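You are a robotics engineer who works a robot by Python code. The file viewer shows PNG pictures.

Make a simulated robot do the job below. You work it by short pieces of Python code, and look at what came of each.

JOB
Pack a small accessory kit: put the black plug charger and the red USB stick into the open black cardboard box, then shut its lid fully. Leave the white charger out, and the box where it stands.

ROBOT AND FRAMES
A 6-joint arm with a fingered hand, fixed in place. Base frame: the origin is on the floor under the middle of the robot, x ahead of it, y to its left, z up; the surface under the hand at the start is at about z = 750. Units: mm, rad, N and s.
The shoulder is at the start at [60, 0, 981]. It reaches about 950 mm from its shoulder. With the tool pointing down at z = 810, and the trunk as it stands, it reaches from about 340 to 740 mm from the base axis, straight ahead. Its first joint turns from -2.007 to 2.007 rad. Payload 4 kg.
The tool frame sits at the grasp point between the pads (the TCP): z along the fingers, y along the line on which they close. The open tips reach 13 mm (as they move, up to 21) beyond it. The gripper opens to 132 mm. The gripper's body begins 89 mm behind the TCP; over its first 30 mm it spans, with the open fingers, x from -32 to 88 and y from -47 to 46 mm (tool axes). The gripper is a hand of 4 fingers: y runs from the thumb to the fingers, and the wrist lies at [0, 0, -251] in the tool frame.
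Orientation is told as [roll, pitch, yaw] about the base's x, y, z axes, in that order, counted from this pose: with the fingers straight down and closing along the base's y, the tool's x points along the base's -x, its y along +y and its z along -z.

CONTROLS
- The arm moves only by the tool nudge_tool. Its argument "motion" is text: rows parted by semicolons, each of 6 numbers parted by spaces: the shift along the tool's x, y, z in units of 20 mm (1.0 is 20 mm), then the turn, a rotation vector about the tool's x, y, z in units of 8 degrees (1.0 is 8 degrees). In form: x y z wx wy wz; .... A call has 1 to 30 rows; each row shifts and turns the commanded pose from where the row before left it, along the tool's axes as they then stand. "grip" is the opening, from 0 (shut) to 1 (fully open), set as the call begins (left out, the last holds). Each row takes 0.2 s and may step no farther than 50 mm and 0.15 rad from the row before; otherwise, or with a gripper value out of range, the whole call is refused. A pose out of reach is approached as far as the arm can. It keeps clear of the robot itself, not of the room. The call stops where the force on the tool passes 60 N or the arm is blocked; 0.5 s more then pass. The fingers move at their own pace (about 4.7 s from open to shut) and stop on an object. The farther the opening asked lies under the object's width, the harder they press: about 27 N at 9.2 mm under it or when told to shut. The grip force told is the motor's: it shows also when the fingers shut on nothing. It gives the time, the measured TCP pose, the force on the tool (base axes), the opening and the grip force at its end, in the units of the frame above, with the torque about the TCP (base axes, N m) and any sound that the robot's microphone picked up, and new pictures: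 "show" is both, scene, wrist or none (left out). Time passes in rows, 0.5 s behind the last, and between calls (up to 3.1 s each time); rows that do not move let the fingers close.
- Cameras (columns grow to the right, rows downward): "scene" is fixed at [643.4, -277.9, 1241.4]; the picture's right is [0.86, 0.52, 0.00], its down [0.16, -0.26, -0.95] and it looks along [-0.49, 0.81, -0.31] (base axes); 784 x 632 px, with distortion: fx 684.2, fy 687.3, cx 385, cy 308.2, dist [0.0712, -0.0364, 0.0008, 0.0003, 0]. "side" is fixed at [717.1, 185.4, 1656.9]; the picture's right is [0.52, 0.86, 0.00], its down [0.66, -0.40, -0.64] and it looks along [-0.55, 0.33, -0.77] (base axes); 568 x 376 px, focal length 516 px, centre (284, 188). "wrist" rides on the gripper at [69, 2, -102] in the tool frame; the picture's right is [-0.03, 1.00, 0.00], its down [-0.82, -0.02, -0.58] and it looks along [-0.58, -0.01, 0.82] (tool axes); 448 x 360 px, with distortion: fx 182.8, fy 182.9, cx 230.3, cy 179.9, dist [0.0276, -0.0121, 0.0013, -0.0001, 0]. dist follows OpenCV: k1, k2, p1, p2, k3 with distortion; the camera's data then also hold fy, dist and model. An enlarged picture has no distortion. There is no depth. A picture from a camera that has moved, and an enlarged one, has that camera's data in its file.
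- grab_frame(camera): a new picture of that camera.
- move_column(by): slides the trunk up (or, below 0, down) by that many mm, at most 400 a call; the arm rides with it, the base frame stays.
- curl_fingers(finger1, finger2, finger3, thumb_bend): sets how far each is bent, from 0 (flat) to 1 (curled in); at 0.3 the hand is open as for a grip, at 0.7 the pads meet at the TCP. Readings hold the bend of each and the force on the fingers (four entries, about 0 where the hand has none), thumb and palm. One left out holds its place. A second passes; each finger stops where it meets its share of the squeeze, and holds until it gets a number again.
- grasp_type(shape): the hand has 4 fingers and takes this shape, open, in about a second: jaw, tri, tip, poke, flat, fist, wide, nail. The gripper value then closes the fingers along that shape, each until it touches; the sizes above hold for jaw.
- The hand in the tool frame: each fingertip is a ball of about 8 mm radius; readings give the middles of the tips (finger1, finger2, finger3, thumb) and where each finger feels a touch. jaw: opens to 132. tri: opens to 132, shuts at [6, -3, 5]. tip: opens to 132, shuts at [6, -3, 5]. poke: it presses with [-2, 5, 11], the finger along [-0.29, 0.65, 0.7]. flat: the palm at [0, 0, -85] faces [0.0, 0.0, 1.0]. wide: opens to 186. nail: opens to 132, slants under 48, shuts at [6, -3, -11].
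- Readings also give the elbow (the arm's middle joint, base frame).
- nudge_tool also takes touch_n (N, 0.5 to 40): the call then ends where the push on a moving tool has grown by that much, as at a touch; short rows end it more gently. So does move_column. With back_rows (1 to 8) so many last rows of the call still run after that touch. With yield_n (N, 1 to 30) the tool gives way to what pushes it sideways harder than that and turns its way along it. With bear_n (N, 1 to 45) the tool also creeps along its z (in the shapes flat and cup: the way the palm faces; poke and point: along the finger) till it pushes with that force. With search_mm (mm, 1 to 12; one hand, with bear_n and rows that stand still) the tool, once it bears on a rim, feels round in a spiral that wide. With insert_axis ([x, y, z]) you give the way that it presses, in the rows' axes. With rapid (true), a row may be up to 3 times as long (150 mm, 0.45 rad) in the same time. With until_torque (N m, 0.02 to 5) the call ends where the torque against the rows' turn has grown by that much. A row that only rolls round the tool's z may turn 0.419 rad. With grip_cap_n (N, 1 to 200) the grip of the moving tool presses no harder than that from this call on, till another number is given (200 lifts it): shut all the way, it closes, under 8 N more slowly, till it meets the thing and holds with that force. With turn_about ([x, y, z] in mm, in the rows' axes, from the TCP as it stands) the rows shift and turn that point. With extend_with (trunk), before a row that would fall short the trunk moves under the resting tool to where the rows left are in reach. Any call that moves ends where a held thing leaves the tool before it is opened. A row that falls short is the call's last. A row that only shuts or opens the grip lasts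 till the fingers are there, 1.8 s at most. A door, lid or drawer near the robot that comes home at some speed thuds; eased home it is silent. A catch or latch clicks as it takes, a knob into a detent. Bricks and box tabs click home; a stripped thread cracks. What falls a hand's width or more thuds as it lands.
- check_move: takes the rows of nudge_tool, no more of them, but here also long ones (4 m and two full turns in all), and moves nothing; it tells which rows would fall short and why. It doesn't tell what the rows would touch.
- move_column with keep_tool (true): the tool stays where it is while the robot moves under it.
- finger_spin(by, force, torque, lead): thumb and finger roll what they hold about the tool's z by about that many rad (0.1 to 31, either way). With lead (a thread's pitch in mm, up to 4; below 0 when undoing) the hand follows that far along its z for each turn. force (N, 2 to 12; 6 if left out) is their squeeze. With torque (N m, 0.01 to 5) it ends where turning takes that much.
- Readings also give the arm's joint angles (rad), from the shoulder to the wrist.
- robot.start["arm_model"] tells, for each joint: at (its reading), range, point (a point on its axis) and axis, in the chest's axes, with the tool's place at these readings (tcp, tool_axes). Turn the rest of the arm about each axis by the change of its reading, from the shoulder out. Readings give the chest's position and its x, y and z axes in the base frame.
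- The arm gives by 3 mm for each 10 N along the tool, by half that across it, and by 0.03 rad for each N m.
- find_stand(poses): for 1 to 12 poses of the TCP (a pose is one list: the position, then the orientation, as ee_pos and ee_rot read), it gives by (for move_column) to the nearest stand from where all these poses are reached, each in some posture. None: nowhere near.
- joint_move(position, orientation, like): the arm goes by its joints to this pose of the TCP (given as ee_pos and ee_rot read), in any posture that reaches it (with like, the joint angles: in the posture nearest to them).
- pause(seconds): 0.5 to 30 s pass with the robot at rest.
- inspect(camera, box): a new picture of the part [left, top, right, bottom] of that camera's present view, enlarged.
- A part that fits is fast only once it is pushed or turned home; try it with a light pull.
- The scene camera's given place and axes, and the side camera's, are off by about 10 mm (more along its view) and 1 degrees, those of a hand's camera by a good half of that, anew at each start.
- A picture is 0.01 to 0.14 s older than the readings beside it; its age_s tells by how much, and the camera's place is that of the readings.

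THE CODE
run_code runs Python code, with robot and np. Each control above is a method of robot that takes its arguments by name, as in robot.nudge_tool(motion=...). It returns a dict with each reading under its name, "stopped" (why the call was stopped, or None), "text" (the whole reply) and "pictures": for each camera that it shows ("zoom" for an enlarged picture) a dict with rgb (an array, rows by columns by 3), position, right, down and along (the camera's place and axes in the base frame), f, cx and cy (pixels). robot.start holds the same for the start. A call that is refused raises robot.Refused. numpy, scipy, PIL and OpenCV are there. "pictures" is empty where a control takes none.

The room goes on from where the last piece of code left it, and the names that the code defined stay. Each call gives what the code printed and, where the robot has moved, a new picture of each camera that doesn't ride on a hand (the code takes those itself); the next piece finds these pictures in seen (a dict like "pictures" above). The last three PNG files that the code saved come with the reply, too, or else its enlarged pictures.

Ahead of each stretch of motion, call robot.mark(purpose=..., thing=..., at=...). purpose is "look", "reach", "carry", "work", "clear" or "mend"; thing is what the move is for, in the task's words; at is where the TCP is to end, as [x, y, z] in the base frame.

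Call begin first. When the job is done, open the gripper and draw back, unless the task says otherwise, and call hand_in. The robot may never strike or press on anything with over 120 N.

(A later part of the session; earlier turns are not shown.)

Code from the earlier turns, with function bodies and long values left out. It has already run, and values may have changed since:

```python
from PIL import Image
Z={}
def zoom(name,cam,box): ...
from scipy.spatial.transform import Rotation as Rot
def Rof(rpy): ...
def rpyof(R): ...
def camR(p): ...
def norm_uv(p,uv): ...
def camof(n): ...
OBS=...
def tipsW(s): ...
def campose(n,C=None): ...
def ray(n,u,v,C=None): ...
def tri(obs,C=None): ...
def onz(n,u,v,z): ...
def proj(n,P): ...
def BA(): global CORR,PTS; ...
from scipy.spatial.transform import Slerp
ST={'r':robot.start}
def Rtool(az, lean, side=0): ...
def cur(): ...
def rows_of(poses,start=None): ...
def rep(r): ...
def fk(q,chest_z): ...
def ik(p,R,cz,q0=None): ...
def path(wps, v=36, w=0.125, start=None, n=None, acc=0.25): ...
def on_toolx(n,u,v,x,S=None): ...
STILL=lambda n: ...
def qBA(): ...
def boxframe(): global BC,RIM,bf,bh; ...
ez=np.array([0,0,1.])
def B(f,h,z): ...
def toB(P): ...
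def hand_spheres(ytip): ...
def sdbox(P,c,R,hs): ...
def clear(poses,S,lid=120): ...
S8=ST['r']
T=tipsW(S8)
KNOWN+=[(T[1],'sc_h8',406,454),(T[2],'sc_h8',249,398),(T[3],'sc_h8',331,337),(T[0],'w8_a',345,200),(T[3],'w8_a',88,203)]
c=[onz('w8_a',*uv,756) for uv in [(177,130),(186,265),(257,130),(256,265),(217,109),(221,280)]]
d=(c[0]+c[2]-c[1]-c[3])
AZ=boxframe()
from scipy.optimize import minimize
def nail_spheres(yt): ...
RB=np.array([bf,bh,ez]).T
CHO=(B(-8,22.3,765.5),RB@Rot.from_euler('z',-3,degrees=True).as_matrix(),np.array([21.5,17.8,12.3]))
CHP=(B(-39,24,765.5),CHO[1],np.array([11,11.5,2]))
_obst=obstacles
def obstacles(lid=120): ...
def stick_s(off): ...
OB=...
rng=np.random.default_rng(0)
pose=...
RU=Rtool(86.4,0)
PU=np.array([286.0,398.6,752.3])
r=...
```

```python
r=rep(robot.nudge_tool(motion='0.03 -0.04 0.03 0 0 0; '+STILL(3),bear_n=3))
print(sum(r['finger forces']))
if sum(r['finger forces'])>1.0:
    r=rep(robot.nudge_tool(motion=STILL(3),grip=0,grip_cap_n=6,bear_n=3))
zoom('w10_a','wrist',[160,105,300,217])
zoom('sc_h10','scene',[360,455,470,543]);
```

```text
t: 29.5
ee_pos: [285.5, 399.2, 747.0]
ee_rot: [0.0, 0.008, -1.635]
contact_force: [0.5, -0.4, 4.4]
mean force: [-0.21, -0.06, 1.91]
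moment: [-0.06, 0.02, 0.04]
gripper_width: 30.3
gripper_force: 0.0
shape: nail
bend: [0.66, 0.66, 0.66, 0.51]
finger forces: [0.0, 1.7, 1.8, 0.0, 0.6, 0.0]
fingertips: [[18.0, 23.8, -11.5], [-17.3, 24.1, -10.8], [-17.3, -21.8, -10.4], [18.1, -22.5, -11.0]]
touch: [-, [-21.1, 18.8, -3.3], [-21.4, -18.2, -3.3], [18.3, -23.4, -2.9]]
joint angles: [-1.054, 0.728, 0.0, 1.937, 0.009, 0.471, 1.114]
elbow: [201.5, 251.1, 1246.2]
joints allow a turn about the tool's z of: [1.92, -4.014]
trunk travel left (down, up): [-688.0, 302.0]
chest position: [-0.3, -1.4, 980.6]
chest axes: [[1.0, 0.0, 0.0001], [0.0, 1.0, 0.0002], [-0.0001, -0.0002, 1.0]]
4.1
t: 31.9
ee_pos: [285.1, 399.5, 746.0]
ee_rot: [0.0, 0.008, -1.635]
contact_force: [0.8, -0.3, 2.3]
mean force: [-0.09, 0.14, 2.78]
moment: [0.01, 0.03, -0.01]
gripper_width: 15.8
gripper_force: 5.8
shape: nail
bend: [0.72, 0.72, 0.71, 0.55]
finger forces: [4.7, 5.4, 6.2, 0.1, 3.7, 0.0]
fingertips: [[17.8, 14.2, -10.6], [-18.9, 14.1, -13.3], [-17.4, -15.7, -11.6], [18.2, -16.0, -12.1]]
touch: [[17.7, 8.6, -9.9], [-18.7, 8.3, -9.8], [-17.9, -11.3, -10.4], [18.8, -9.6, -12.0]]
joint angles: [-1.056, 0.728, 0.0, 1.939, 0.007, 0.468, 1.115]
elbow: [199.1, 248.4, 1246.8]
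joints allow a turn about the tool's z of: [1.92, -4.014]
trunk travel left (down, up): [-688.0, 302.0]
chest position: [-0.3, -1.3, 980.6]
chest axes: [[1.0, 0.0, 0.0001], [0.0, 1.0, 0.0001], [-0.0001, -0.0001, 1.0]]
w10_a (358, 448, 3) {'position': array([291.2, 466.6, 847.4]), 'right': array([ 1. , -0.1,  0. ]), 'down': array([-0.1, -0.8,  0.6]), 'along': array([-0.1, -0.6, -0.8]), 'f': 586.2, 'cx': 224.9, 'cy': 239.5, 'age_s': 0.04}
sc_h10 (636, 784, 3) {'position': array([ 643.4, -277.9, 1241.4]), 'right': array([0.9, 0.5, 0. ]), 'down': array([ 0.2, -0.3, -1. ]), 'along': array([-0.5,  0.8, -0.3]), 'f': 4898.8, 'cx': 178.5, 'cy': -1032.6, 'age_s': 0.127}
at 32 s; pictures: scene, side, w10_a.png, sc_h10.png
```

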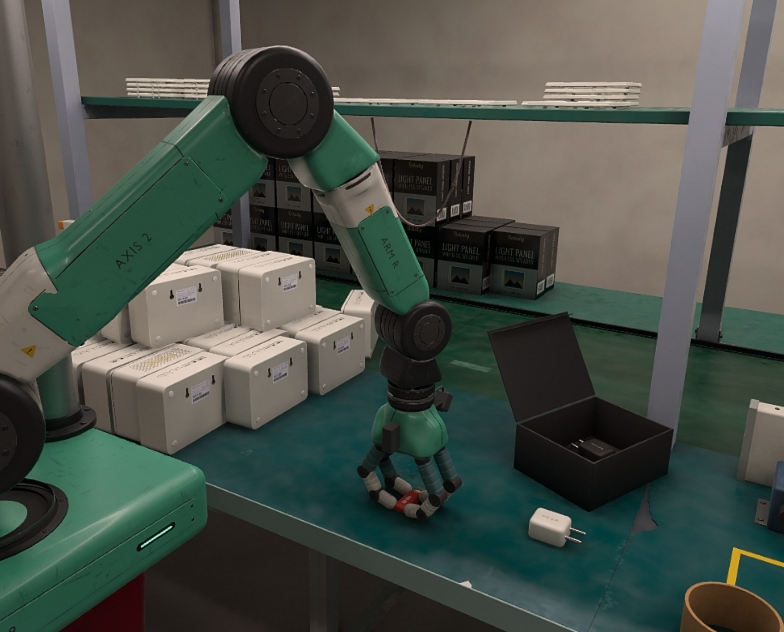

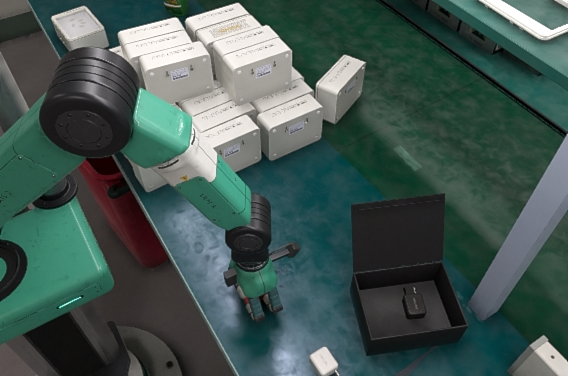

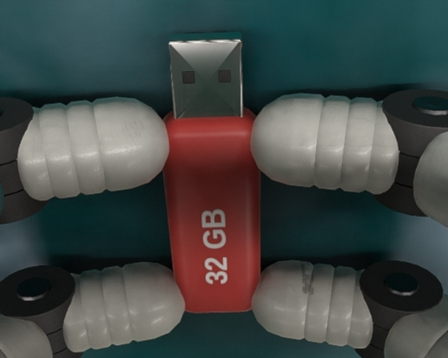

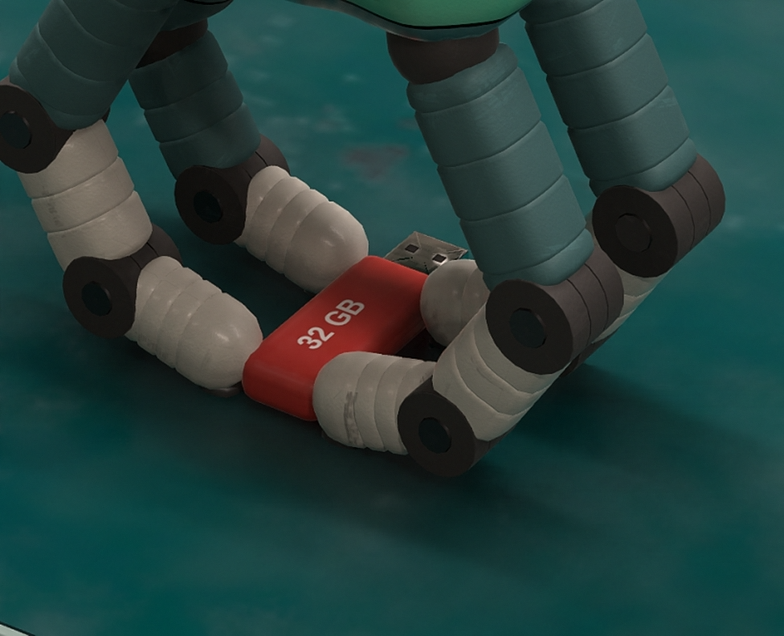

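```python
for nm,uv,x in [('f2 pip',(526,327),-28),('f2 dip',(433,434),-27),('f3 pip',(12,130),-28),('f3 dip',(95,298),-27),('f1 pip',(633,233),8),('th dip',(206,207),9)]:
    print(nm,on_toolx('sc_h10',*uv,x))
p,R=cur();print('stick txt in tool',R.T@(tri([('w10_a',214,247),('sc_h10',330,325)])-p))
def stick_s(off=0): return np.array([[off-1+a,b,-9,4.4] for a in (-19,0,19) for b in (-5,5)]+[[off+33,b,-9,2.3] for b in (-4,4)])
S=np.vstack([nail_spheres(19),nail_spheres(15)[:60],stick_s()]);res=[]
def cons(x):
    p,R=pose(x);P=p+S[:,:3]@R.T
    c=[(sdbox(P,*OB[k])-S[:,3]).min()-{'floor':0,'lid':6}.get(k,2.5) for k in OB]
    st=P[-8:].copy();st[:,2]=765;c.append((sdbox(st,*CHO)-S[-8:,3]).min()-1)
    w=p-R[:,2]*251;c.append(688-np.linalg.norm(w-[60,-1,980]));return np.array(c)
def obj(x):
    p,R=pose(x);return (p+R@[0,0,-9])[2]-757.7
for i in range(70):
    x0=[rng.uniform(-15,33),rng.uniform(-40,0),rng.uniform(765,790),[0,0,90,90,50,rng.uniform(-40,135)][i%6],rng.uniform(-8,12),rng.uniform(-25,5)*(i%6>0)]
    s=minimize(obj,x0,constraints={'type':'ineq','fun':cons},method='SLSQP',bounds=[(-50,50),(-60,60),(745,810),(-60,150),(-35,35),(-35,35)],options={'maxiter':80})
    if cons(s.x).min()>-0.3: res.append((s.fun,s.x))
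res.sort(key=lambda a:a[0]);last=None
for f_,x in res:
    if last is None or np.abs(x-last).max()>3: print(round(f_,1),x,cons(x))
    last=x
print(list(OB))
```

```text
f2 pip [-28.   53.6 -45.7]
f2 dip [-27.   35.2 -16.9]
f3 pip [-28.  -55.2 -45.7]
f3 dip [-27.  -37.2 -17. ]
f1 pip [  8.   53.8 -45.9]
th dip [  9.  -37.4 -17.7]
stick txt in tool [ -4.3  -1.  -13.1]
12.7 [ 22.6 -47.1 762.3   0.   -0.  -26.1] [-0.  -0.   4.9 48.5 -0.   0.3 12.9 29.3 14.4  9.4]
12.7 [ 22.6 -37.8 762.3   0.   -0.  -26.1] [-0.  -0.  13.8 41.  -0.   0.3  3.7 19.9  5.2  0. ]
12.7 [ 22.6 -43.4 762.3  -0.    0.  -26.1] [-0.  -0.   8.6 45.4 -0.   0.3  9.3 25.6 10.8  5.7]
12.7 [ 22.6 -37.8 762.3  -0.    0.  -26.1] [ 0.  -0.  13.8 41.  -0.   0.3  3.7 19.9  5.2 -0. ]
12.7 [ 22.6 -45.9 762.3  -0.    0.  -26.1] [ 0.  -0.   6.1 47.5  0.   0.3 11.7 28.  13.2  8.1]
12.7 [ 22.6 -40.  762.3   0.   -0.1 -26.1] [-0.   0.  12.  42.6  0.   0.3  5.9 22.2  7.4  2. ]
16.4 [-23.4 -45.5 766.3  -0.3   7.1  28.4] [ 1.2  0.  -0.  61.9  0.   0.  13.6 24.7 15.1  0. ]
23.8 [ 16.6  -0.3 772.9 101.5   4.7 -15. ] [42.8 -0.  -0.  26.7 15.3 26.4 -0.  23.1 -0.   0. ]
25.6 [ -0.3  -4.6 774.5  90.    2.3 -10.7] [25.  30.8 -0.  29.7 19.3  2.6 -0.  13.2 -0.   0. ]
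26.6 [  7.3  -7.4 775.5 129.4 -11.   -2.4] [ 1.8 -0.  -0.  30.9 20.3  0.   0.  12.3 -0.  -0. ]
26.9 [  5.9  -5.9 775.7 126.1  -9.3  -4.9] [ 5.2 -0.  -0.  29.7 20.2  2.1 -0.  12.7  0.   0. ]
27.0 [  9.2  -7.9 775.9 -49.6  11.9   1.1] [ 1.9 -0.  -0.  31.3 20.8  0.3  0.  12.4  0.   0. ]
27.3 [ 21.  -16.9 776.9 -37.5  21.5 -15.1] [-0.   0.  -0.  41.6 13.8  0.6 -0.   9.8  6.9  9.2]
27.4 [ 34.8  -4.2 776.3  89.   -5.  -11.1] [36.3  0.  -0.  29.6 20.1 17.7  0.  31.3 -0.   0. ]
27.6 [  7.7  -5.9 776.5 -54.   10.2   4.1] [ 5.7  0.  -0.  29.6 20.9  3.6  0.  13.  -0.   0. ]
29.3 [-24.2  -4.4 778.3  90.    9.6 -11.1] [ 2.6 46.   0.  30.2 20.5  0.   0.  16.6  0.  -0. ]
37.5 [ -4.5 -52.5 786.2  -0.    0.4   5. ] [ 2.5  0.  -0.  75.7 33.6 -0.  24.4 42.4 20.3  0. ]
37.6 [  2.9 -51.7 786.3   0.    0.   -0.2] [ 3.8 -0.   1.  74.9 35.5 -0.  23.7 44.9 19.1  0.6]
38.2 [ 23.5 -31.6 787.9 150.  -15.8  22.5] [-0.   0.   0.  56.3 23.3  0.   6.1 24.9 14.9 -0. ]
39.6 [-18.4 -13.7 789.2  44.2  23.7   6.2] [ 1.2  0.9  0.  43.1 28.3 -0.   8.6 28.9  0.  -0. ]
40.1 [ 28.5   4.8 790.3   1.9  11.7 -32.3] [ 3.8  0.  41.9 42.  19.7  0.2 -0.  13.4  0.   5.3]
40.7 [ -2.  -28.  789.5  29.7   7.1   0.5] [ 2.6 -0.   0.  62.1 36.2 -0.  14.9 33.8 -0.   0. ]
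41.7 [ 16.6 -44.7 790.6   0.   -0.  -12.3] [ 2.5 -0.   8.  72.4 35.5 -0.  20.9 39.7 11.9  0. ]
41.7 [ 16.6 -51.3 790.6   0.   -0.  -12.3] [ 2.5 -0.   1.4 76.4 35.5  0.  25.3 44.8 18.5  6.5]
43.5 [ 11.5  52.4 793.4  42.1  18.6 -23.9] [ 1.4  0.  51.8  0.  27.   0.  -0.  17.6  0.  23.3]
51.6 [ 40.7 -17.8 802.1  32.6 -18.1 -33.3] [16.  -0.  -0.  46.3 28.9  0.  14.6 40.9 -0.   0. ]
57.9 [ 32.6 -24.1 807.7  50.5 -20.2 -20.3] [18.8  5.9  0.  54.  43.2  0.  23.1 46.4  2.2  0. ]
58.3 [ 44.4 -22.4 808.   71.6 -24.1 -15. ] [32.4  0.   0.  50.7 44.1  0.  24.2 54.1 10.2 12.1]
60.5 [-30.3 -15.4 810.   89.8  18.4 -15.1] [ 4.9 55.4  0.  54.3 47.9 -0.  30.2 45.6 12.  19.2]
['hinge', 'front', 'near', 'far', 'floor', 'lid', 'charger', 'pins']
at 32 s; pictures: none, as the robot has not moved
```

```python
def nail_spheres(yt):
    pip=np.array([54.4+(yt-15)*0.57,-45.7-(yt-15)*0.54]);dip=np.array([yt+21,-17.2-(yt-15)*0.3]);S=[]
    for x in (18,-18):
        for s in (1,-1):
            J=[np.array([30,-85.]),pip,dip,np.array([yt,-11.3])]
            for a,b,r in zip(J,J[1:],(9.5,9.2,8.5)):
                for t in np.linspace(0,1,5):
                    q=a+(b-a)*t;S.append([x,s*q[0],q[1],r])
    return np.vstack([S,hand_spheres(20)[60:]])
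SU=np.vstack([nail_spheres(15),stick_s()])
RS=Rtool(AZ,8,25.5)
PS=B(-20.3,-42.5,767)
print(clear([(PS,RS)],SU),clear([(PS,RS)],nail_spheres(19.5)))
print(np.round(ik(PS,RS,980.5,ST['r']['joint angles'])[0],2).tolist())
p,R=cur()
RS1=Rtool(AZ,11,25.5);PS1=B(-20.3,-40,838)
lift=[(p+ez*4,R),(p+ez*12,R)]
wps=[(p+ez*24,R),(np.array([335,470,845]),Rtool(78,4,9)),(B(-24,-85,858),Rtool(AZ+1.5,10,22)),(PS1,RS1)]
ps=path(wps,v=24,w=0.07,acc=0.3)
m=rows_of(ps);print(len(ps),robot.check_move(motion=m)['text']);print(clear(ps,SU));print([a.round(0).tolist() for a,b in ps[:6]])
print(np.round(ik(PS1,RS1,980.5,ST['r']['joint angles'])[0],2).tolist())
ps2=path([(PS,RS)],start=ps[-1],n=14);print(clear(ps2,SU))
```

```text
{'hinge': 5.0, 'front': 4.8, 'near': 5.2, 'far': 65.9, 'floor': 2.0, 'lid': 7.0, 'white': 73.5, 'charger': 13.1, 'pins': 26.0} {'hinge': 3.7, 'front': 1.5, 'near': 5.4, 'far': 65.9, 'floor': 1.3, 'lid': 5.4, 'white': 72.2, 'charger': 19.7, 'pins': 35.9}
[-0.85, 1.32, 0.0, 0.54, 0.48, 1.33, 1.09]
18 every row is in reach
fingertips at the last pose, as now bent (base frame): [[450.0, 596.0, 843.0], [437.0, 563.0, 837.0], [412.0, 571.0, 850.0], [425.0, 604.0, 857.0]]
{'hinge': 38.0, 'front': 26.8, 'near': 18.0, 'floor': 72.1, 'lid': 29.8, 'white': 78.9, 'charger': 59.8}
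[[285.0, 400.0, 748.0], [285.0, 400.0, 755.0], [285.0, 400.0, 766.0], [286.0, 401.0, 779.0], [290.0, 408.0, 795.0], [300.0, 422.0, 813.0]]
[-0.84, 1.19, 0.0, 0.61, 0.5, 1.34, 1.09]
{'hinge': 5.0, 'front': 4.8, 'near': 5.2, 'far': 65.9, 'floor': 2.0, 'lid': 7.0, 'white': 73.5, 'charger': 13.1, 'pins': 26.0}
at 32 s; pictures: scene, side
```

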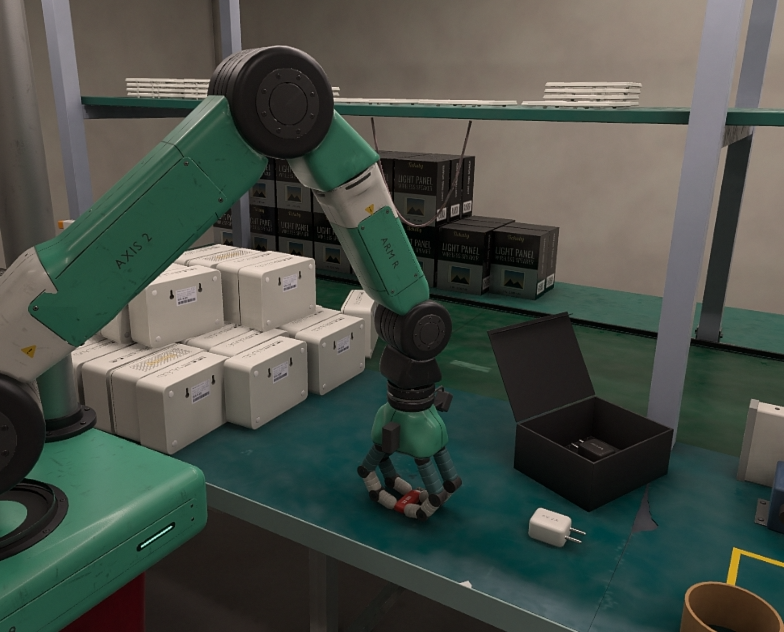

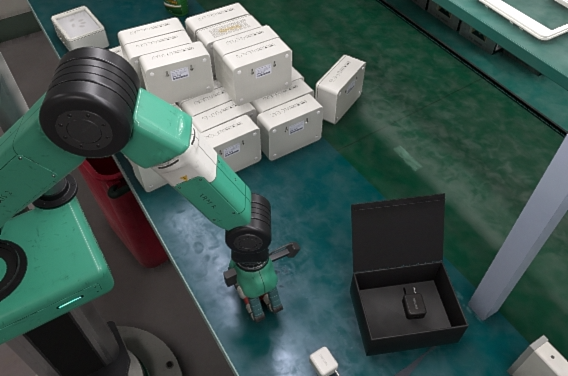

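```python
PS1=B(-21,-40,832)
wps=[(p+ez*24,R),(np.array([335,470,842]),Rtool(78,4,9)),(B(-24,-85,854),Rtool(AZ+1.5,9.5,22)),(PS1,Rtool(AZ,10,25.5))]
ps=path(wps,v=22,w=0.07,acc=0.33);print(len(ps),clear(ps,SU))
robot.mark(purpose='carry',thing='red USB stick',at=PS.round(1).tolist())
r=rep(robot.nudge_tool(motion=rows_of(ps),show='wrist'))
Z['w11']=r['pictures']['wrist'];Image.fromarray(Z['w11']['rgb']).resize((896,720),Image.LANCZOS).save('w11.png')
zoom('sc_h11','scene',[490,340,690,500]);zoom('sd_h11','side',[330,245,510,365]);
```

```text
20 {'hinge': 33.3, 'front': 22.0, 'near': 13.9, 'floor': 66.4, 'lid': 26.4, 'white': 76.4, 'charger': 54.0, 'pins': 75.0}
t: 36.1
ee_pos: [426.7, 586.0, 830.5]
ee_rot: [-0.443, 0.172, -1.976]
contact_force: [0.4, 0.0, 0.6]
moment: [-0.01, 0.01, -0.03]
gripper_width: 15.5
gripper_force: 5.6
shape: nail
bend: [0.72, 0.72, 0.71, 0.55]
finger forces: [3.9, 4.7, 4.8, 0.1, 3.6, 0.1]
fingertips: [[17.8, 14.2, -10.6], [-18.0, 14.9, -11.3], [-18.8, -15.2, -10.6], [18.2, -16.0, -12.1]]
touch: [[17.8, 8.3, -10.6], [-18.2, 8.6, -11.1], [-17.6, -9.1, -11.0], [18.8, -10.7, -12.4]]
joint angles: [-0.846, 1.21, 0.0, 0.585, 0.483, 1.36, 1.105]
elbow: [310.0, 281.6, 1081.5]
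joints allow a turn about the tool's z of: [1.745, -4.014]
trunk travel left (down, up): [-688.0, 302.0]
chest position: [-0.2, -1.3, 980.6]
chest axes: [[1.0, 0.0, -0.0001], [0.0, 1.0, 0.0001], [0.0001, -0.0001, 1.0]]
sc_h11 (636, 784, 3) {'position': array([ 643.4, -277.9, 1241.4]), 'right': array([0.9, 0.5, 0. ]), 'down': array([ 0.2, -0.3, -1. ]), 'along': array([-0.5,  0.8, -0.3]), 'f': 2724.6, 'cx': -415.0, 'cy': -121.2, 'age_s': 0.112}
sd_h11 (376, 568, 3) {'position': array([ 717.1,  185.4, 1656.9]), 'right': array([0.5, 0.9, 0. ]), 'down': array([ 0.7, -0.4, -0.6]), 'along': array([-0.5,  0.3, -0.8]), 'f': 1618.4, 'cx': -142.1, 'cy': -178.6, 'age_s': 0.078}
at 36 s; pictures: scene, side, w11.png, sc_h11.png, sd_h11.png
```

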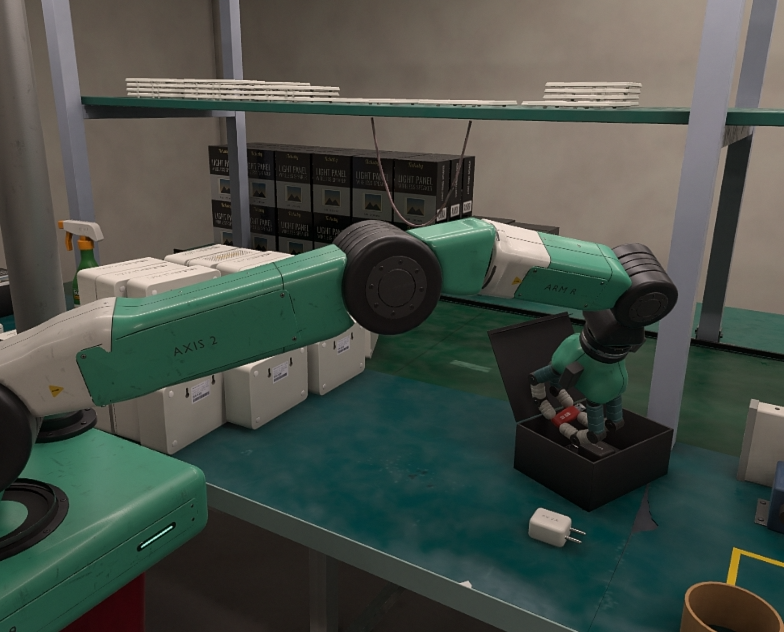

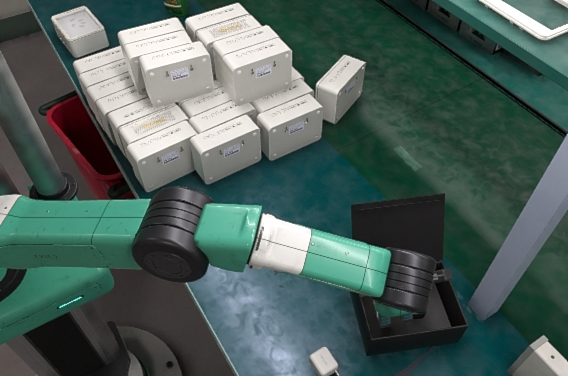

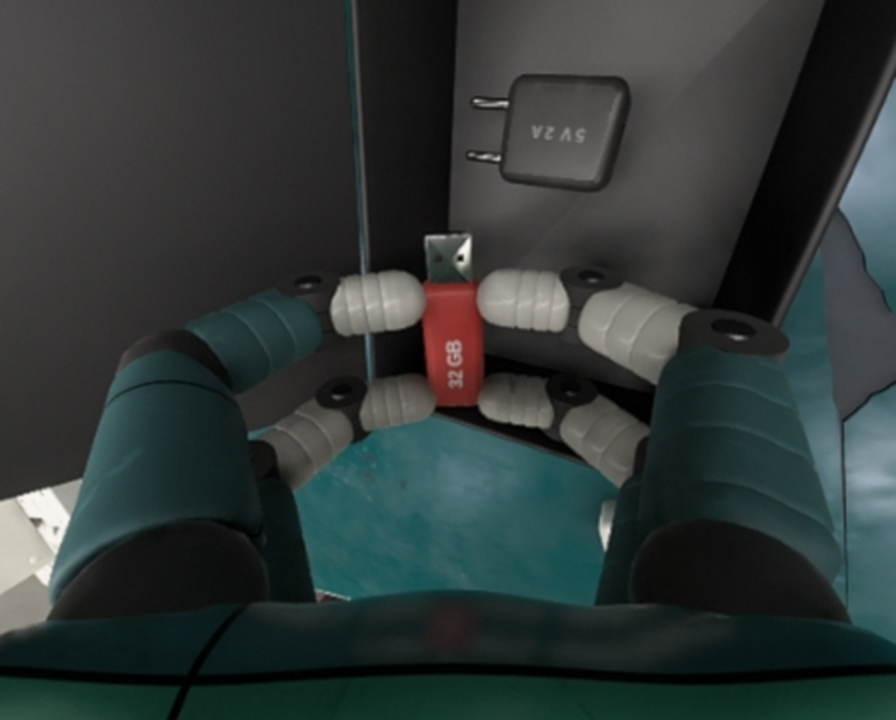

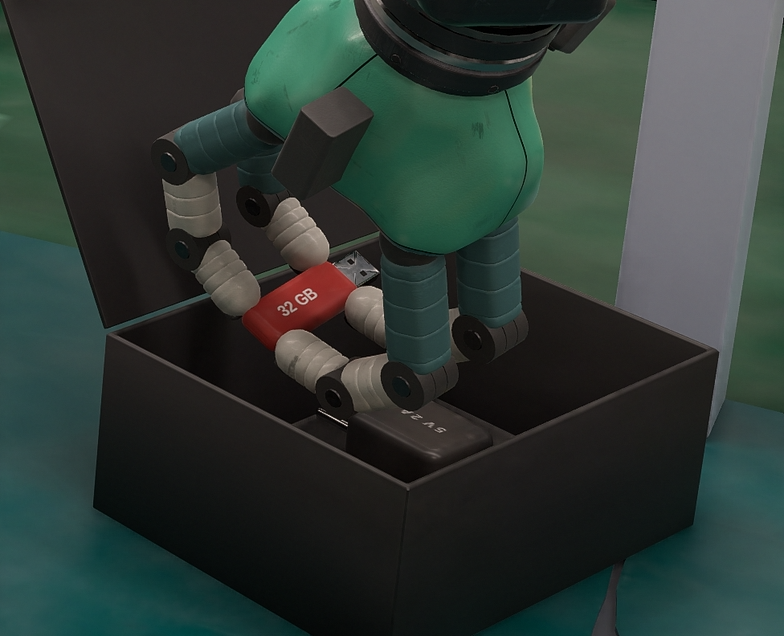

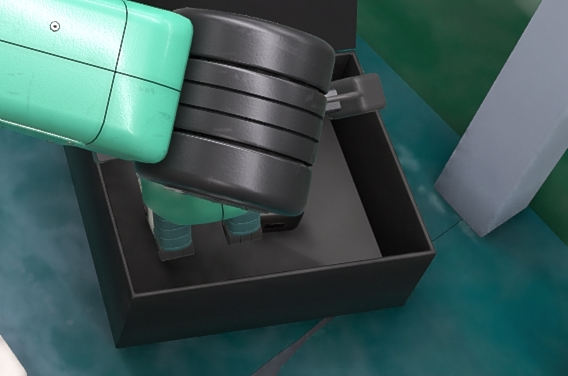

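```python
W=lambda u,v,z:toB(onz('w11',u/2-.25,v/2-.25,z))
print('hinge rim outer',W(359,100,RIM),W(366,270,RIM),'floor',W(455,80,753),W(449,220,753))
print('front rim outer',W(880,105,RIM),W(795,305,RIM),'floor',W(815,20,753),W(718,292,753))
print('near outer',W(520,440,RIM),'floor',W(600,376,753))
print('tcp',toB(cur()[0]))
for nm,uv,x in [('f2 pip',(401,389),-28),('f3 pip',(169,161),-28),('f3 dip',(181,250),-27),('f1 pip',(472,339),8)]:
    t=on_toolx('sc_h11',*uv,x);print(nm,t,toB(cur()[0]+cur()[1]@t))
t=on_toolx('w11',733/2,330/2,28);print('f1pip w',t,toB(cur()[0]+cur()[1]@t))
```

```text
hinge rim outer [-64.2  26.8 818.7] [-65.4 -28.3 818.7] floor [-62.   45.5 753. ] [-62.2 -13.2 753. ]
front rim outer [ 66.8  24.1 818.7] [ 67.9 -18.1 818.7] floor [ 63.3  57.3 753. ] [ 64.1 -30.3 753. ]
near outer [  5.3 -84.8 818.7] floor [ 28.  -80.5 753. ]
tcp [-19.8 -40.7 830.5]
f2 pip [-28.   53.9 -44.5] [ 48.  -71.3 842.6]
f3 pip [-28.  -54.9 -46. ] [-49.7 -79.4 889.8]
f3 dip [-27.  -37.5 -15.6] [-47.  -72.5 855.6]
f1 pip [  8.   53.1 -46.2] [ 48.  -36.1 850.6]
f1pip w [ 28.   52.4 -48.4] [ 48.3 -16.8 856.3]
at 36 s; pictures: none, as the robot has not moved
```

```python
RS=Rtool(AZ,8,25.5);PS=B(-20.5,-40.5,766)
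p,R=cur();sl=Slerp([0,1],Rot.from_matrix([R,RS]))
ps=[(p+(PS-p)*t,sl(t).as_matrix()) for t in np.arange(1,14)/13]
m=rows_of(ps);print(robot.check_move(motion=m)['text'])
robot.mark(purpose='carry',thing='red USB stick',at=PS.round(1).tolist())
r=rep(robot.nudge_tool(motion=m,touch_n=3,show='wrist'))
print(toB(cur()[0]))
Z['w12']=r['pictures']['wrist'];Image.fromarray(Z['w12']['rgb']).resize((896,720),Image.LANCZOS).save('w12.png')
zoom('sc_h12','scene',[490,340,690,500]);zoom('sd_h12','side',[330,245,510,365]);
```

```text
every row is in reach
fingertips at the last pose, as now bent (base frame): [[449.0, 597.0, 772.0], [436.0, 564.0, 766.0], [410.0, 573.0, 779.0], [424.0, 605.0, 786.0]]
t: 39.1
ee_pos: [426.3, 586.9, 765.2]
ee_rot: [-0.444, 0.141, -1.976]
contact_force: [-0.3, 0.0, 0.0]
moment: [-0.01, 0.01, -0.04]
gripper_width: 15.5
gripper_force: 5.9
shape: nail
bend: [0.72, 0.72, 0.71, 0.55]
finger forces: [4.0, 5.1, 5.0, 0.0, 3.7, 0.0]
fingertips: [[17.8, 14.2, -10.6], [-18.0, 14.9, -11.3], [-18.8, -15.2, -10.6], [18.2, -16.0, -12.1]]
touch: [[18.0, 7.8, -10.8], [-19.3, 8.5, -10.8], [-18.0, -9.0, -11.2], [18.9, -9.5, -12.0]]
joint angles: [-0.85, 1.337, 0.0, 0.508, 0.478, 1.339, 1.101]
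elbow: [316.0, 289.8, 1037.0]
joints allow a turn about the tool's z of: [1.92, -4.014]
trunk travel left (down, up): [-688.0, 302.0]
chest position: [-0.2, -1.2, 980.5]
chest axes: [[1.0, 0.0, -0.0001], [0.0, 1.0, -0.0001], [0.0001, 0.0001, 1.0]]
[-20.5 -40.  765.2]
sc_h12 (636, 784, 3) {'position': array([ 643.4, -277.9, 1241.4]), 'right': array([0.9, 0.5, 0. ]), 'down': array([ 0.2, -0.3, -1. ]), 'along': array([-0.5,  0.8, -0.3]), 'f': 2724.6, 'cx': -415.0, 'cy': -121.2, 'age_s': 0.102}
sd_h12 (376, 568, 3) {'position': array([ 717.1,  185.4, 1656.9]), 'right': array([0.5, 0.9, 0. ]), 'down': array([ 0.7, -0.4, -0.6]), 'along': array([-0.5,  0.3, -0.8]), 'f': 1618.4, 'cx': -142.1, 'cy': -178.6, 'age_s': 0.068}
at 39 s; pictures: scene, side, w12.png, sc_h12.png, sd_h12.png
```

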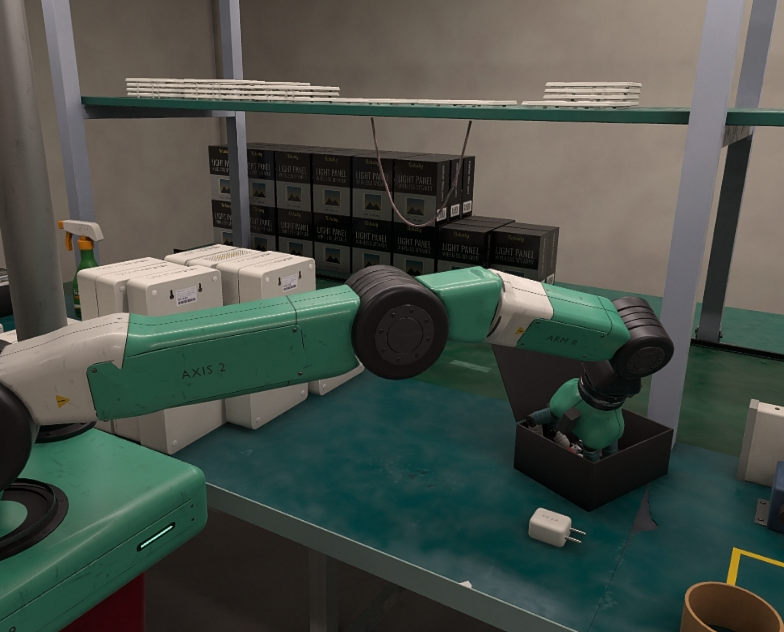

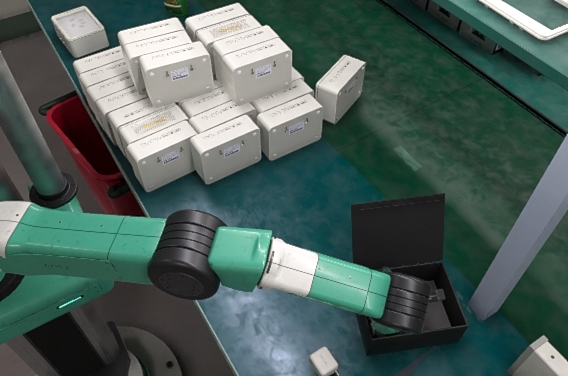

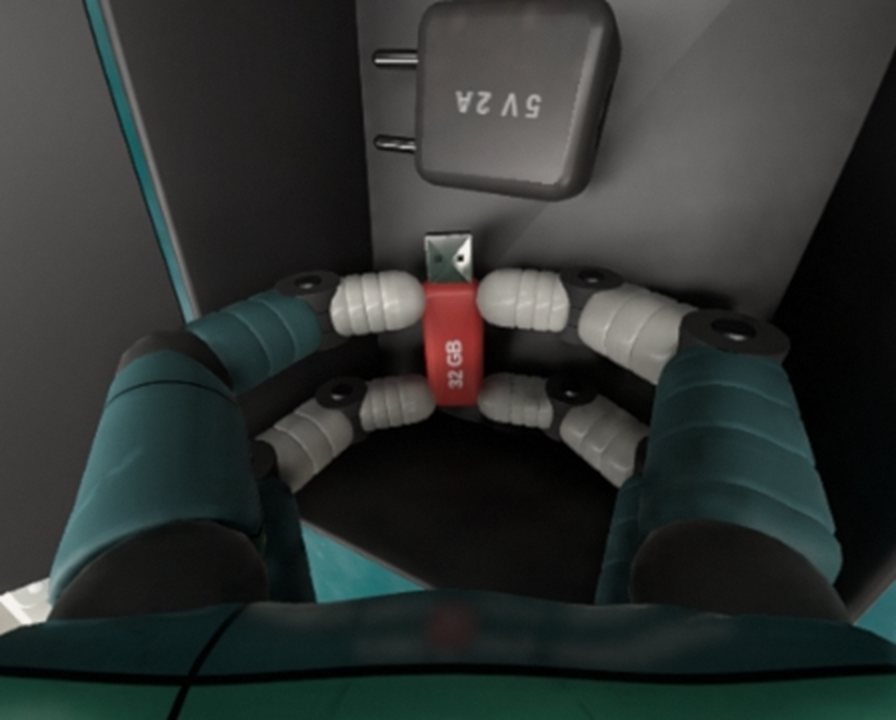

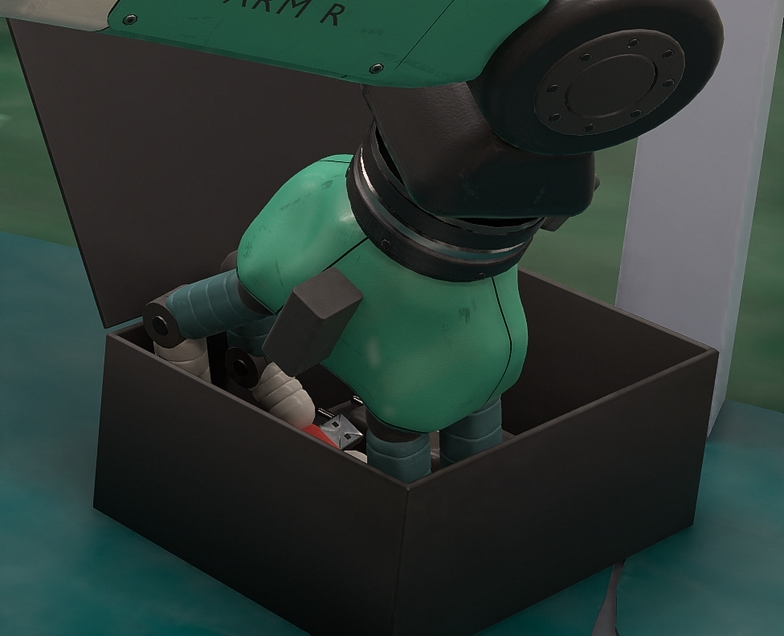

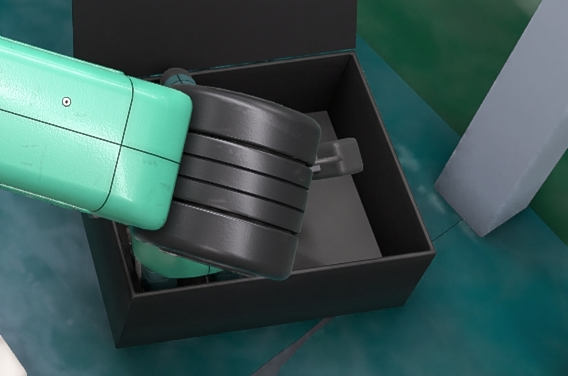

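```python
robot.mark(purpose='clear',thing='red USB stick',at=cur()[0].round(1).tolist())
r=rep(robot.nudge_tool(motion=STILL(1),grip=22.5/132,show='wrist'))
Z['w13']=r['pictures']['wrist'];Image.fromarray(Z['w13']['rgb']).resize((896,720),Image.LANCZOS).save('w13.png')
zoom('sc_h13','scene',[490,340,690,500]);
```

```text
t: 40.1
ee_pos: [426.2, 586.8, 765.5]
ee_rot: [-0.444, 0.141, -1.976]
contact_force: [-0.2, 0.5, 1.3]
mean force: [-0.49, 0.16, 0.08]
moment: [-0.04, -0.02, -0.01]
gripper_width: 20.6
gripper_force: 0.1
shape: nail
bend: [0.7, 0.7, 0.69, 0.52]
finger forces: [0.0, 0.8, 0.0, 0.1, 0.0, 0.0]
fingertips: [[18.0, 17.5, -11.0], [-17.6, 17.3, -11.1], [-18.1, -18.7, -10.7], [18.2, -18.6, -11.2]]
touch: [-, [-19.9, 42.7, -10.0], -, -]
joint angles: [-0.85, 1.335, 0.0, 0.51, 0.476, 1.339, 1.101]
elbow: [316.0, 289.8, 1037.0]
joints allow a turn about the tool's z of: [1.92, -4.014]
trunk travel left (down, up): [-688.0, 302.0]
chest position: [-0.3, -1.2, 980.6]
chest axes: [[1.0, 0.0, 0.0001], [0.0, 1.0, 0.0], [-0.0001, 0.0, 1.0]]
sc_h13 (636, 784, 3) {'position': array([ 643.4, -277.9, 1241.4]), 'right': array([0.9, 0.5, 0. ]), 'down': array([ 0.2, -0.3, -1. ]), 'along': array([-0.5,  0.8, -0.3]), 'f': 2724.6, 'cx': -415.0, 'cy': -121.2, 'age_s': 0.099}
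at 40 s; pictures: scene, side, w13.png, sc_h13.png
```

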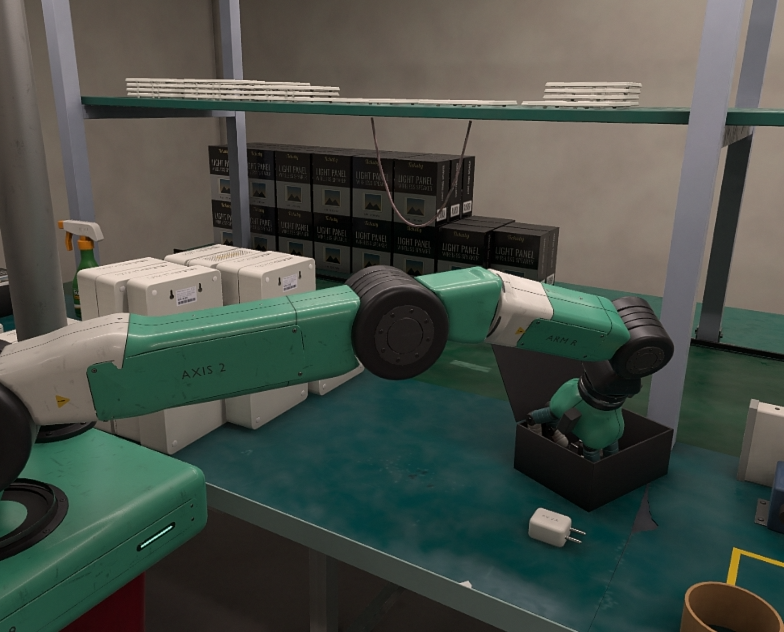

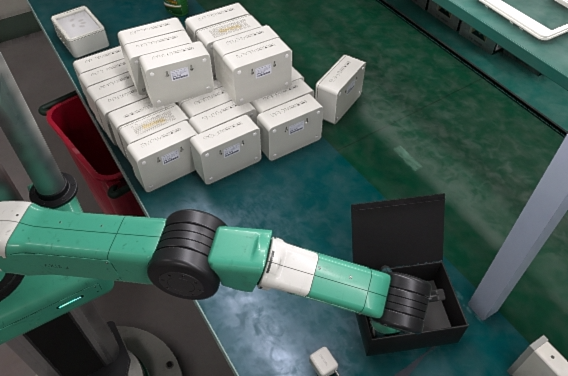

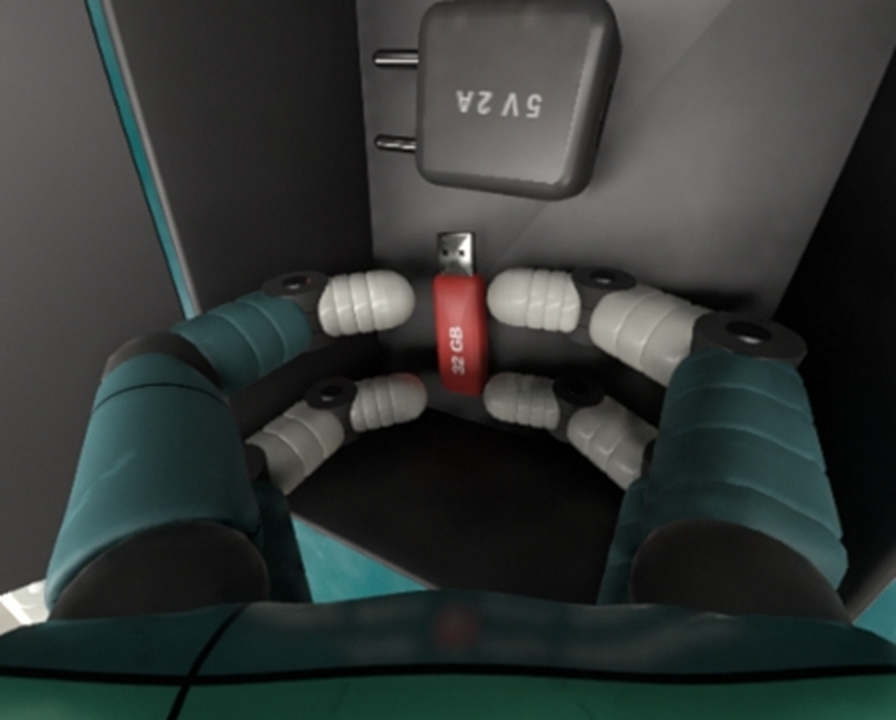

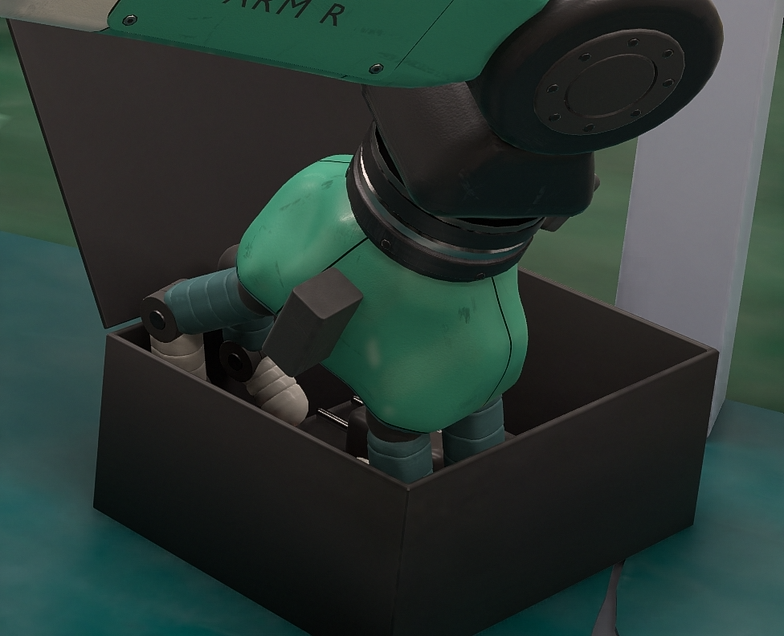

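```python
p,R=cur()
outp=[(B(-20.2,-40.5,845),Rtool(AZ,11,25.5))]
ps0=path(outp,n=7,acc=0.3)
print(clear(ps0,nail_spheres(19)))
HF,HZ=-66.0,RIM+1.3
print('lid corners',toB(PTS['l_n']),toB(PTS['l_f']))
YT=56
TIP3=np.array([-18,-YT,5.])
RL=Rtool(AZ,19,-12)
def tip_at(th,r=110,gap=9.5,h=-24):
    a=np.radians(th);return B(HF+r*np.cos(a)-gap*np.sin(a),h,HZ+r*np.sin(a)+gap*np.cos(a))
def tp(P,R): return (P-R@TIP3,R)
wps=[tp(B(-84,-42,940),Rtool(AZ,17,10)),tp(B(-120,-30,966),Rtool(AZ,20,-2)),tp(B(-155,-25,946),Rtool(AZ,19.5,-10)),tp(tip_at(129,r=114),RL)]
ps1=path(wps,start=ps0[-1],n=14)
print(len(ps1),robot.check_move(motion=rows_of(ps0+ps1))['text'])
_o2=obstacles
def obstacles(lid=120):
    o=_o2(lid);a=np.radians(lid);u=bf*np.cos(a)+ez*np.sin(a);n=-bf*np.sin(a)+ez*np.cos(a)
    o['lip']=(B(HF,0,HZ)+u*128-n*8,np.array([u,bh,n]).T,[1.5,82,8]);return o
q=ST['r']['joint angles']
for i,(a,b) in enumerate(ps1):
    yt=min(YT,18.3+14*0.2*(i+1))
    q,e=ik(a,b,980.5,q)
    c1=clear([(a,b)],hand_spheres(yt));c2=clear([(a,b)],hand_spheres(YT))
    print(toB(a),np.round(q,2).tolist(),round(yt),[c1.get(k) for k in('lid','lip','front')],[c2.get(k) for k in('lid','lip','front')])
for th in (120,110,100,90,70,50,30,10,0):
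    a,b=tp(tip_at(th),RL);q,e=ik(a,b,980.5,q);print(th,np.round(q,2).tolist(),clear([(a,b)],hand_spheres(YT),th))
```

```text
{'hinge': 3.6, 'front': 2.0, 'near': 7.4, 'far': 66.1, 'floor': 3.7, 'lid': 5.8, 'white': 74.7, 'charger': 17.4, 'pins': 35.0}
lid corners [-133.8  -86.4  937.1] [-133.3   85.4  936.9]
14 every row is in reach
fingertips at the last pose, as now bent (base frame): [[390.0, 647.0, 943.0], [377.0, 616.0, 932.0], [346.0, 632.0, 925.0], [359.0, 663.0, 936.0]]
[-20.3 -40.2 849. ] [-0.85, 1.17, 0.0, 0.61, 0.49, 1.35, 1.1] 21 [26.4, 65.3, 37.9] [6.2, 51.2, 14.1]
[-20.8 -39.1 860.6] [-0.85, 1.14, 0.0, 0.64, 0.47, 1.33, 1.11] 24 [29.6, 59.2, 45.0] [10.5, 44.3, 23.7]
[-21.8 -36.8 879. ] [-0.87, 1.09, 0.0, 0.67, 0.44, 1.3, 1.13] 27 [35.3, 52.7, 57.5] [16.8, 34.1, 38.5]
[-23.5 -33.  901.8] [-0.89, 1.04, 0.0, 0.7, 0.38, 1.27, 1.17] 30 [42.1, 44.8, 77.7] [24.1, 26.4, 58.8]
[-25.7 -28.3 922.9] [-0.92, 1.0, 0.0, 0.7, 0.32, 1.25, 1.21] 32 [47.4, 38.5, None] [30.2, 23.6, None]
[-28.1 -23.2 941.3] [-0.95, 0.97, 0.0, 0.7, 0.25, 1.23, 1.27] 35 [50.7, 36.3, None] [34.9, 23.0, None]
[-36.9 -19.3 959.9] [-0.99, 0.93, 0.0, 0.72, 0.16, 1.19, 1.34] 38 [48.1, 34.3, None] [34.2, 19.6, None]
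[-52.9 -16.9 975.1] [-1.04, 0.89, 0.0, 0.76, 0.06, 1.15, 1.43] 41 [39.1, 25.7, None] [28.1, 18.0, None]
[-71.6 -14.7 978. ] [-1.11, 0.88, 0.0, 0.77, -0.05, 1.14, 1.53] 44 [24.2, 16.1, None] [18.9, 17.4, None]
[-97.1 -13.1 970.1] [-1.18, 0.89, 0.0, 0.78, -0.18, 1.14, 1.66] 46 [10.5, 15.2, None] [15.2, 20.0, None]
[-100.5  -12.9  957.1] [-1.2, 0.9, 0.0, 0.81, -0.23, 1.11, 1.71] 49 [5.5, 9.6, None] [12.1, 15.8, None]
[-97.6 -12.7 940.5] [-1.2, 0.91, 0.0, 0.85, -0.25, 1.07, 1.73] 52 [5.5, 8.4, None] [9.6, 12.4, None]
[-93.4 -12.5 928.4] [-1.2, 0.91, 0.0, 0.87, -0.25, 1.04, 1.73] 55 [10.2, 11.4, None] [11.4, 12.6, None]
[-91.4 -12.4 924.1] [-1.19, 0.92, 0.0, 0.88, -0.26, 1.03, 1.73] 56 [11.9, 13.4, None] [11.9, 13.4, None]
120 [-1.17, 0.91, 0.0, 0.87, -0.24, 1.05, 1.7] {'lid': -5.9, 'lip': -4.2}
110 [-1.14, 0.91, 0.0, 0.84, -0.23, 1.07, 1.66] {'lid': -4.0, 'lip': -1.5}
100 [-1.11, 0.91, 0.0, 0.81, -0.22, 1.09, 1.62] {'lid': -2.1, 'lip': 0.7}
90 [-1.08, 0.92, 0.0, 0.79, -0.21, 1.1, 1.59] {'lid': -0.1, 'lip': 2.3}
70 [-1.02, 0.94, 0.0, 0.76, -0.18, 1.1, 1.52] {'lid': -0.2, 'lip': 6.3}
50 [-0.97, 0.97, 0.0, 0.75, -0.16, 1.07, 1.46] {'lid': -0.2, 'lip': 10.3}
30 [-0.93, 1.0, 0.0, 0.76, -0.15, 1.01, 1.43] {'front': 66.7, 'near': 78.8, 'lid': -0.3, 'lip': 10.7}
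10 [-0.91, 1.04, 0.0, 0.8, -0.15, 0.94, 1.41] {'front': 28.8, 'near': 57.3, 'far': 75.2, 'lid': -0.3, 'charger': 72.5, 'lip': 10.7}
0 [-0.9, 1.06, 0.0, 0.82, -0.15, 0.89, 1.41] {'front': 13.4, 'near': 50.1, 'far': 67.6, 'floor': 67.9, 'lid': -0.3, 'charger': 58.1, 'lip': 10.7}
at 40 s; pictures: scene, side
```

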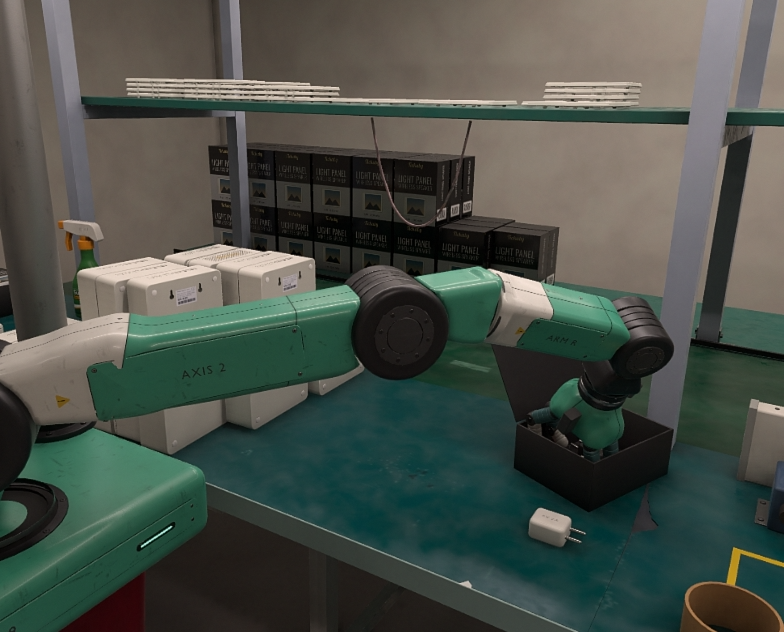

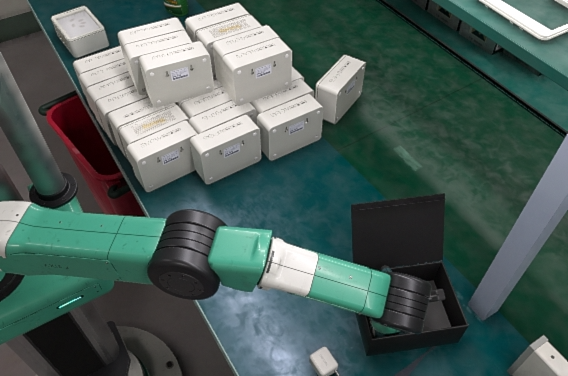

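```python
robot.mark(purpose='clear',thing='red USB stick',at=ps0[-1][0].round(1).tolist())
r=rep(robot.nudge_tool(motion=rows_of(ps0),show='wrist'))
Z['w14']=r['pictures']['wrist'];Image.fromarray(Z['w14']['rgb']).resize((896,720),Image.LANCZOS).save('w14.png')
zoom('sc_h14','scene',[490,340,690,500]);
```

```text
t: 41.8
ee_pos: [427.0, 587.6, 845.5]
ee_rot: [-0.444, 0.189, -1.975]
contact_force: [0.1, -0.2, 0.6]
moment: [-0.02, 0.0, -0.04]
gripper_width: 22.6
gripper_force: 0.0
shape: nail
bend: [0.69, 0.69, 0.69, 0.53]
finger forces: [0.0, 0.1, 0.1, 0.0, 0.0, 0.0]
fingertips: [[18.1, 18.9, -11.0], [-18.4, 19.2, -10.8], [-18.1, -18.7, -10.7], [18.2, -18.6, -11.2]]
joint angles: [-0.845, 1.178, 0.0, 0.609, 0.49, 1.353, 1.1]
elbow: [308.1, 281.1, 1095.4]
joints allow a turn about the tool's z of: [1.92, -4.014]
trunk travel left (down, up): [-688.0, 302.0]
chest position: [-0.3, -1.3, 980.5]
chest axes: [[1.0, 0.0, 0.0001], [0.0, 1.0, 0.0001], [-0.0001, -0.0001, 1.0]]
sc_h14 (636, 784, 3) {'position': array([ 643.4, -277.9, 1241.4]), 'right': array([0.9, 0.5, 0. ]), 'down': array([ 0.2, -0.3, -1. ]), 'along': array([-0.5,  0.8, -0.3]), 'f': 2724.6, 'cx': -415.0, 'cy': -121.2, 'age_s': 0.127}
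at 42 s; pictures: scene, side, w14.png, sc_h14.png
```

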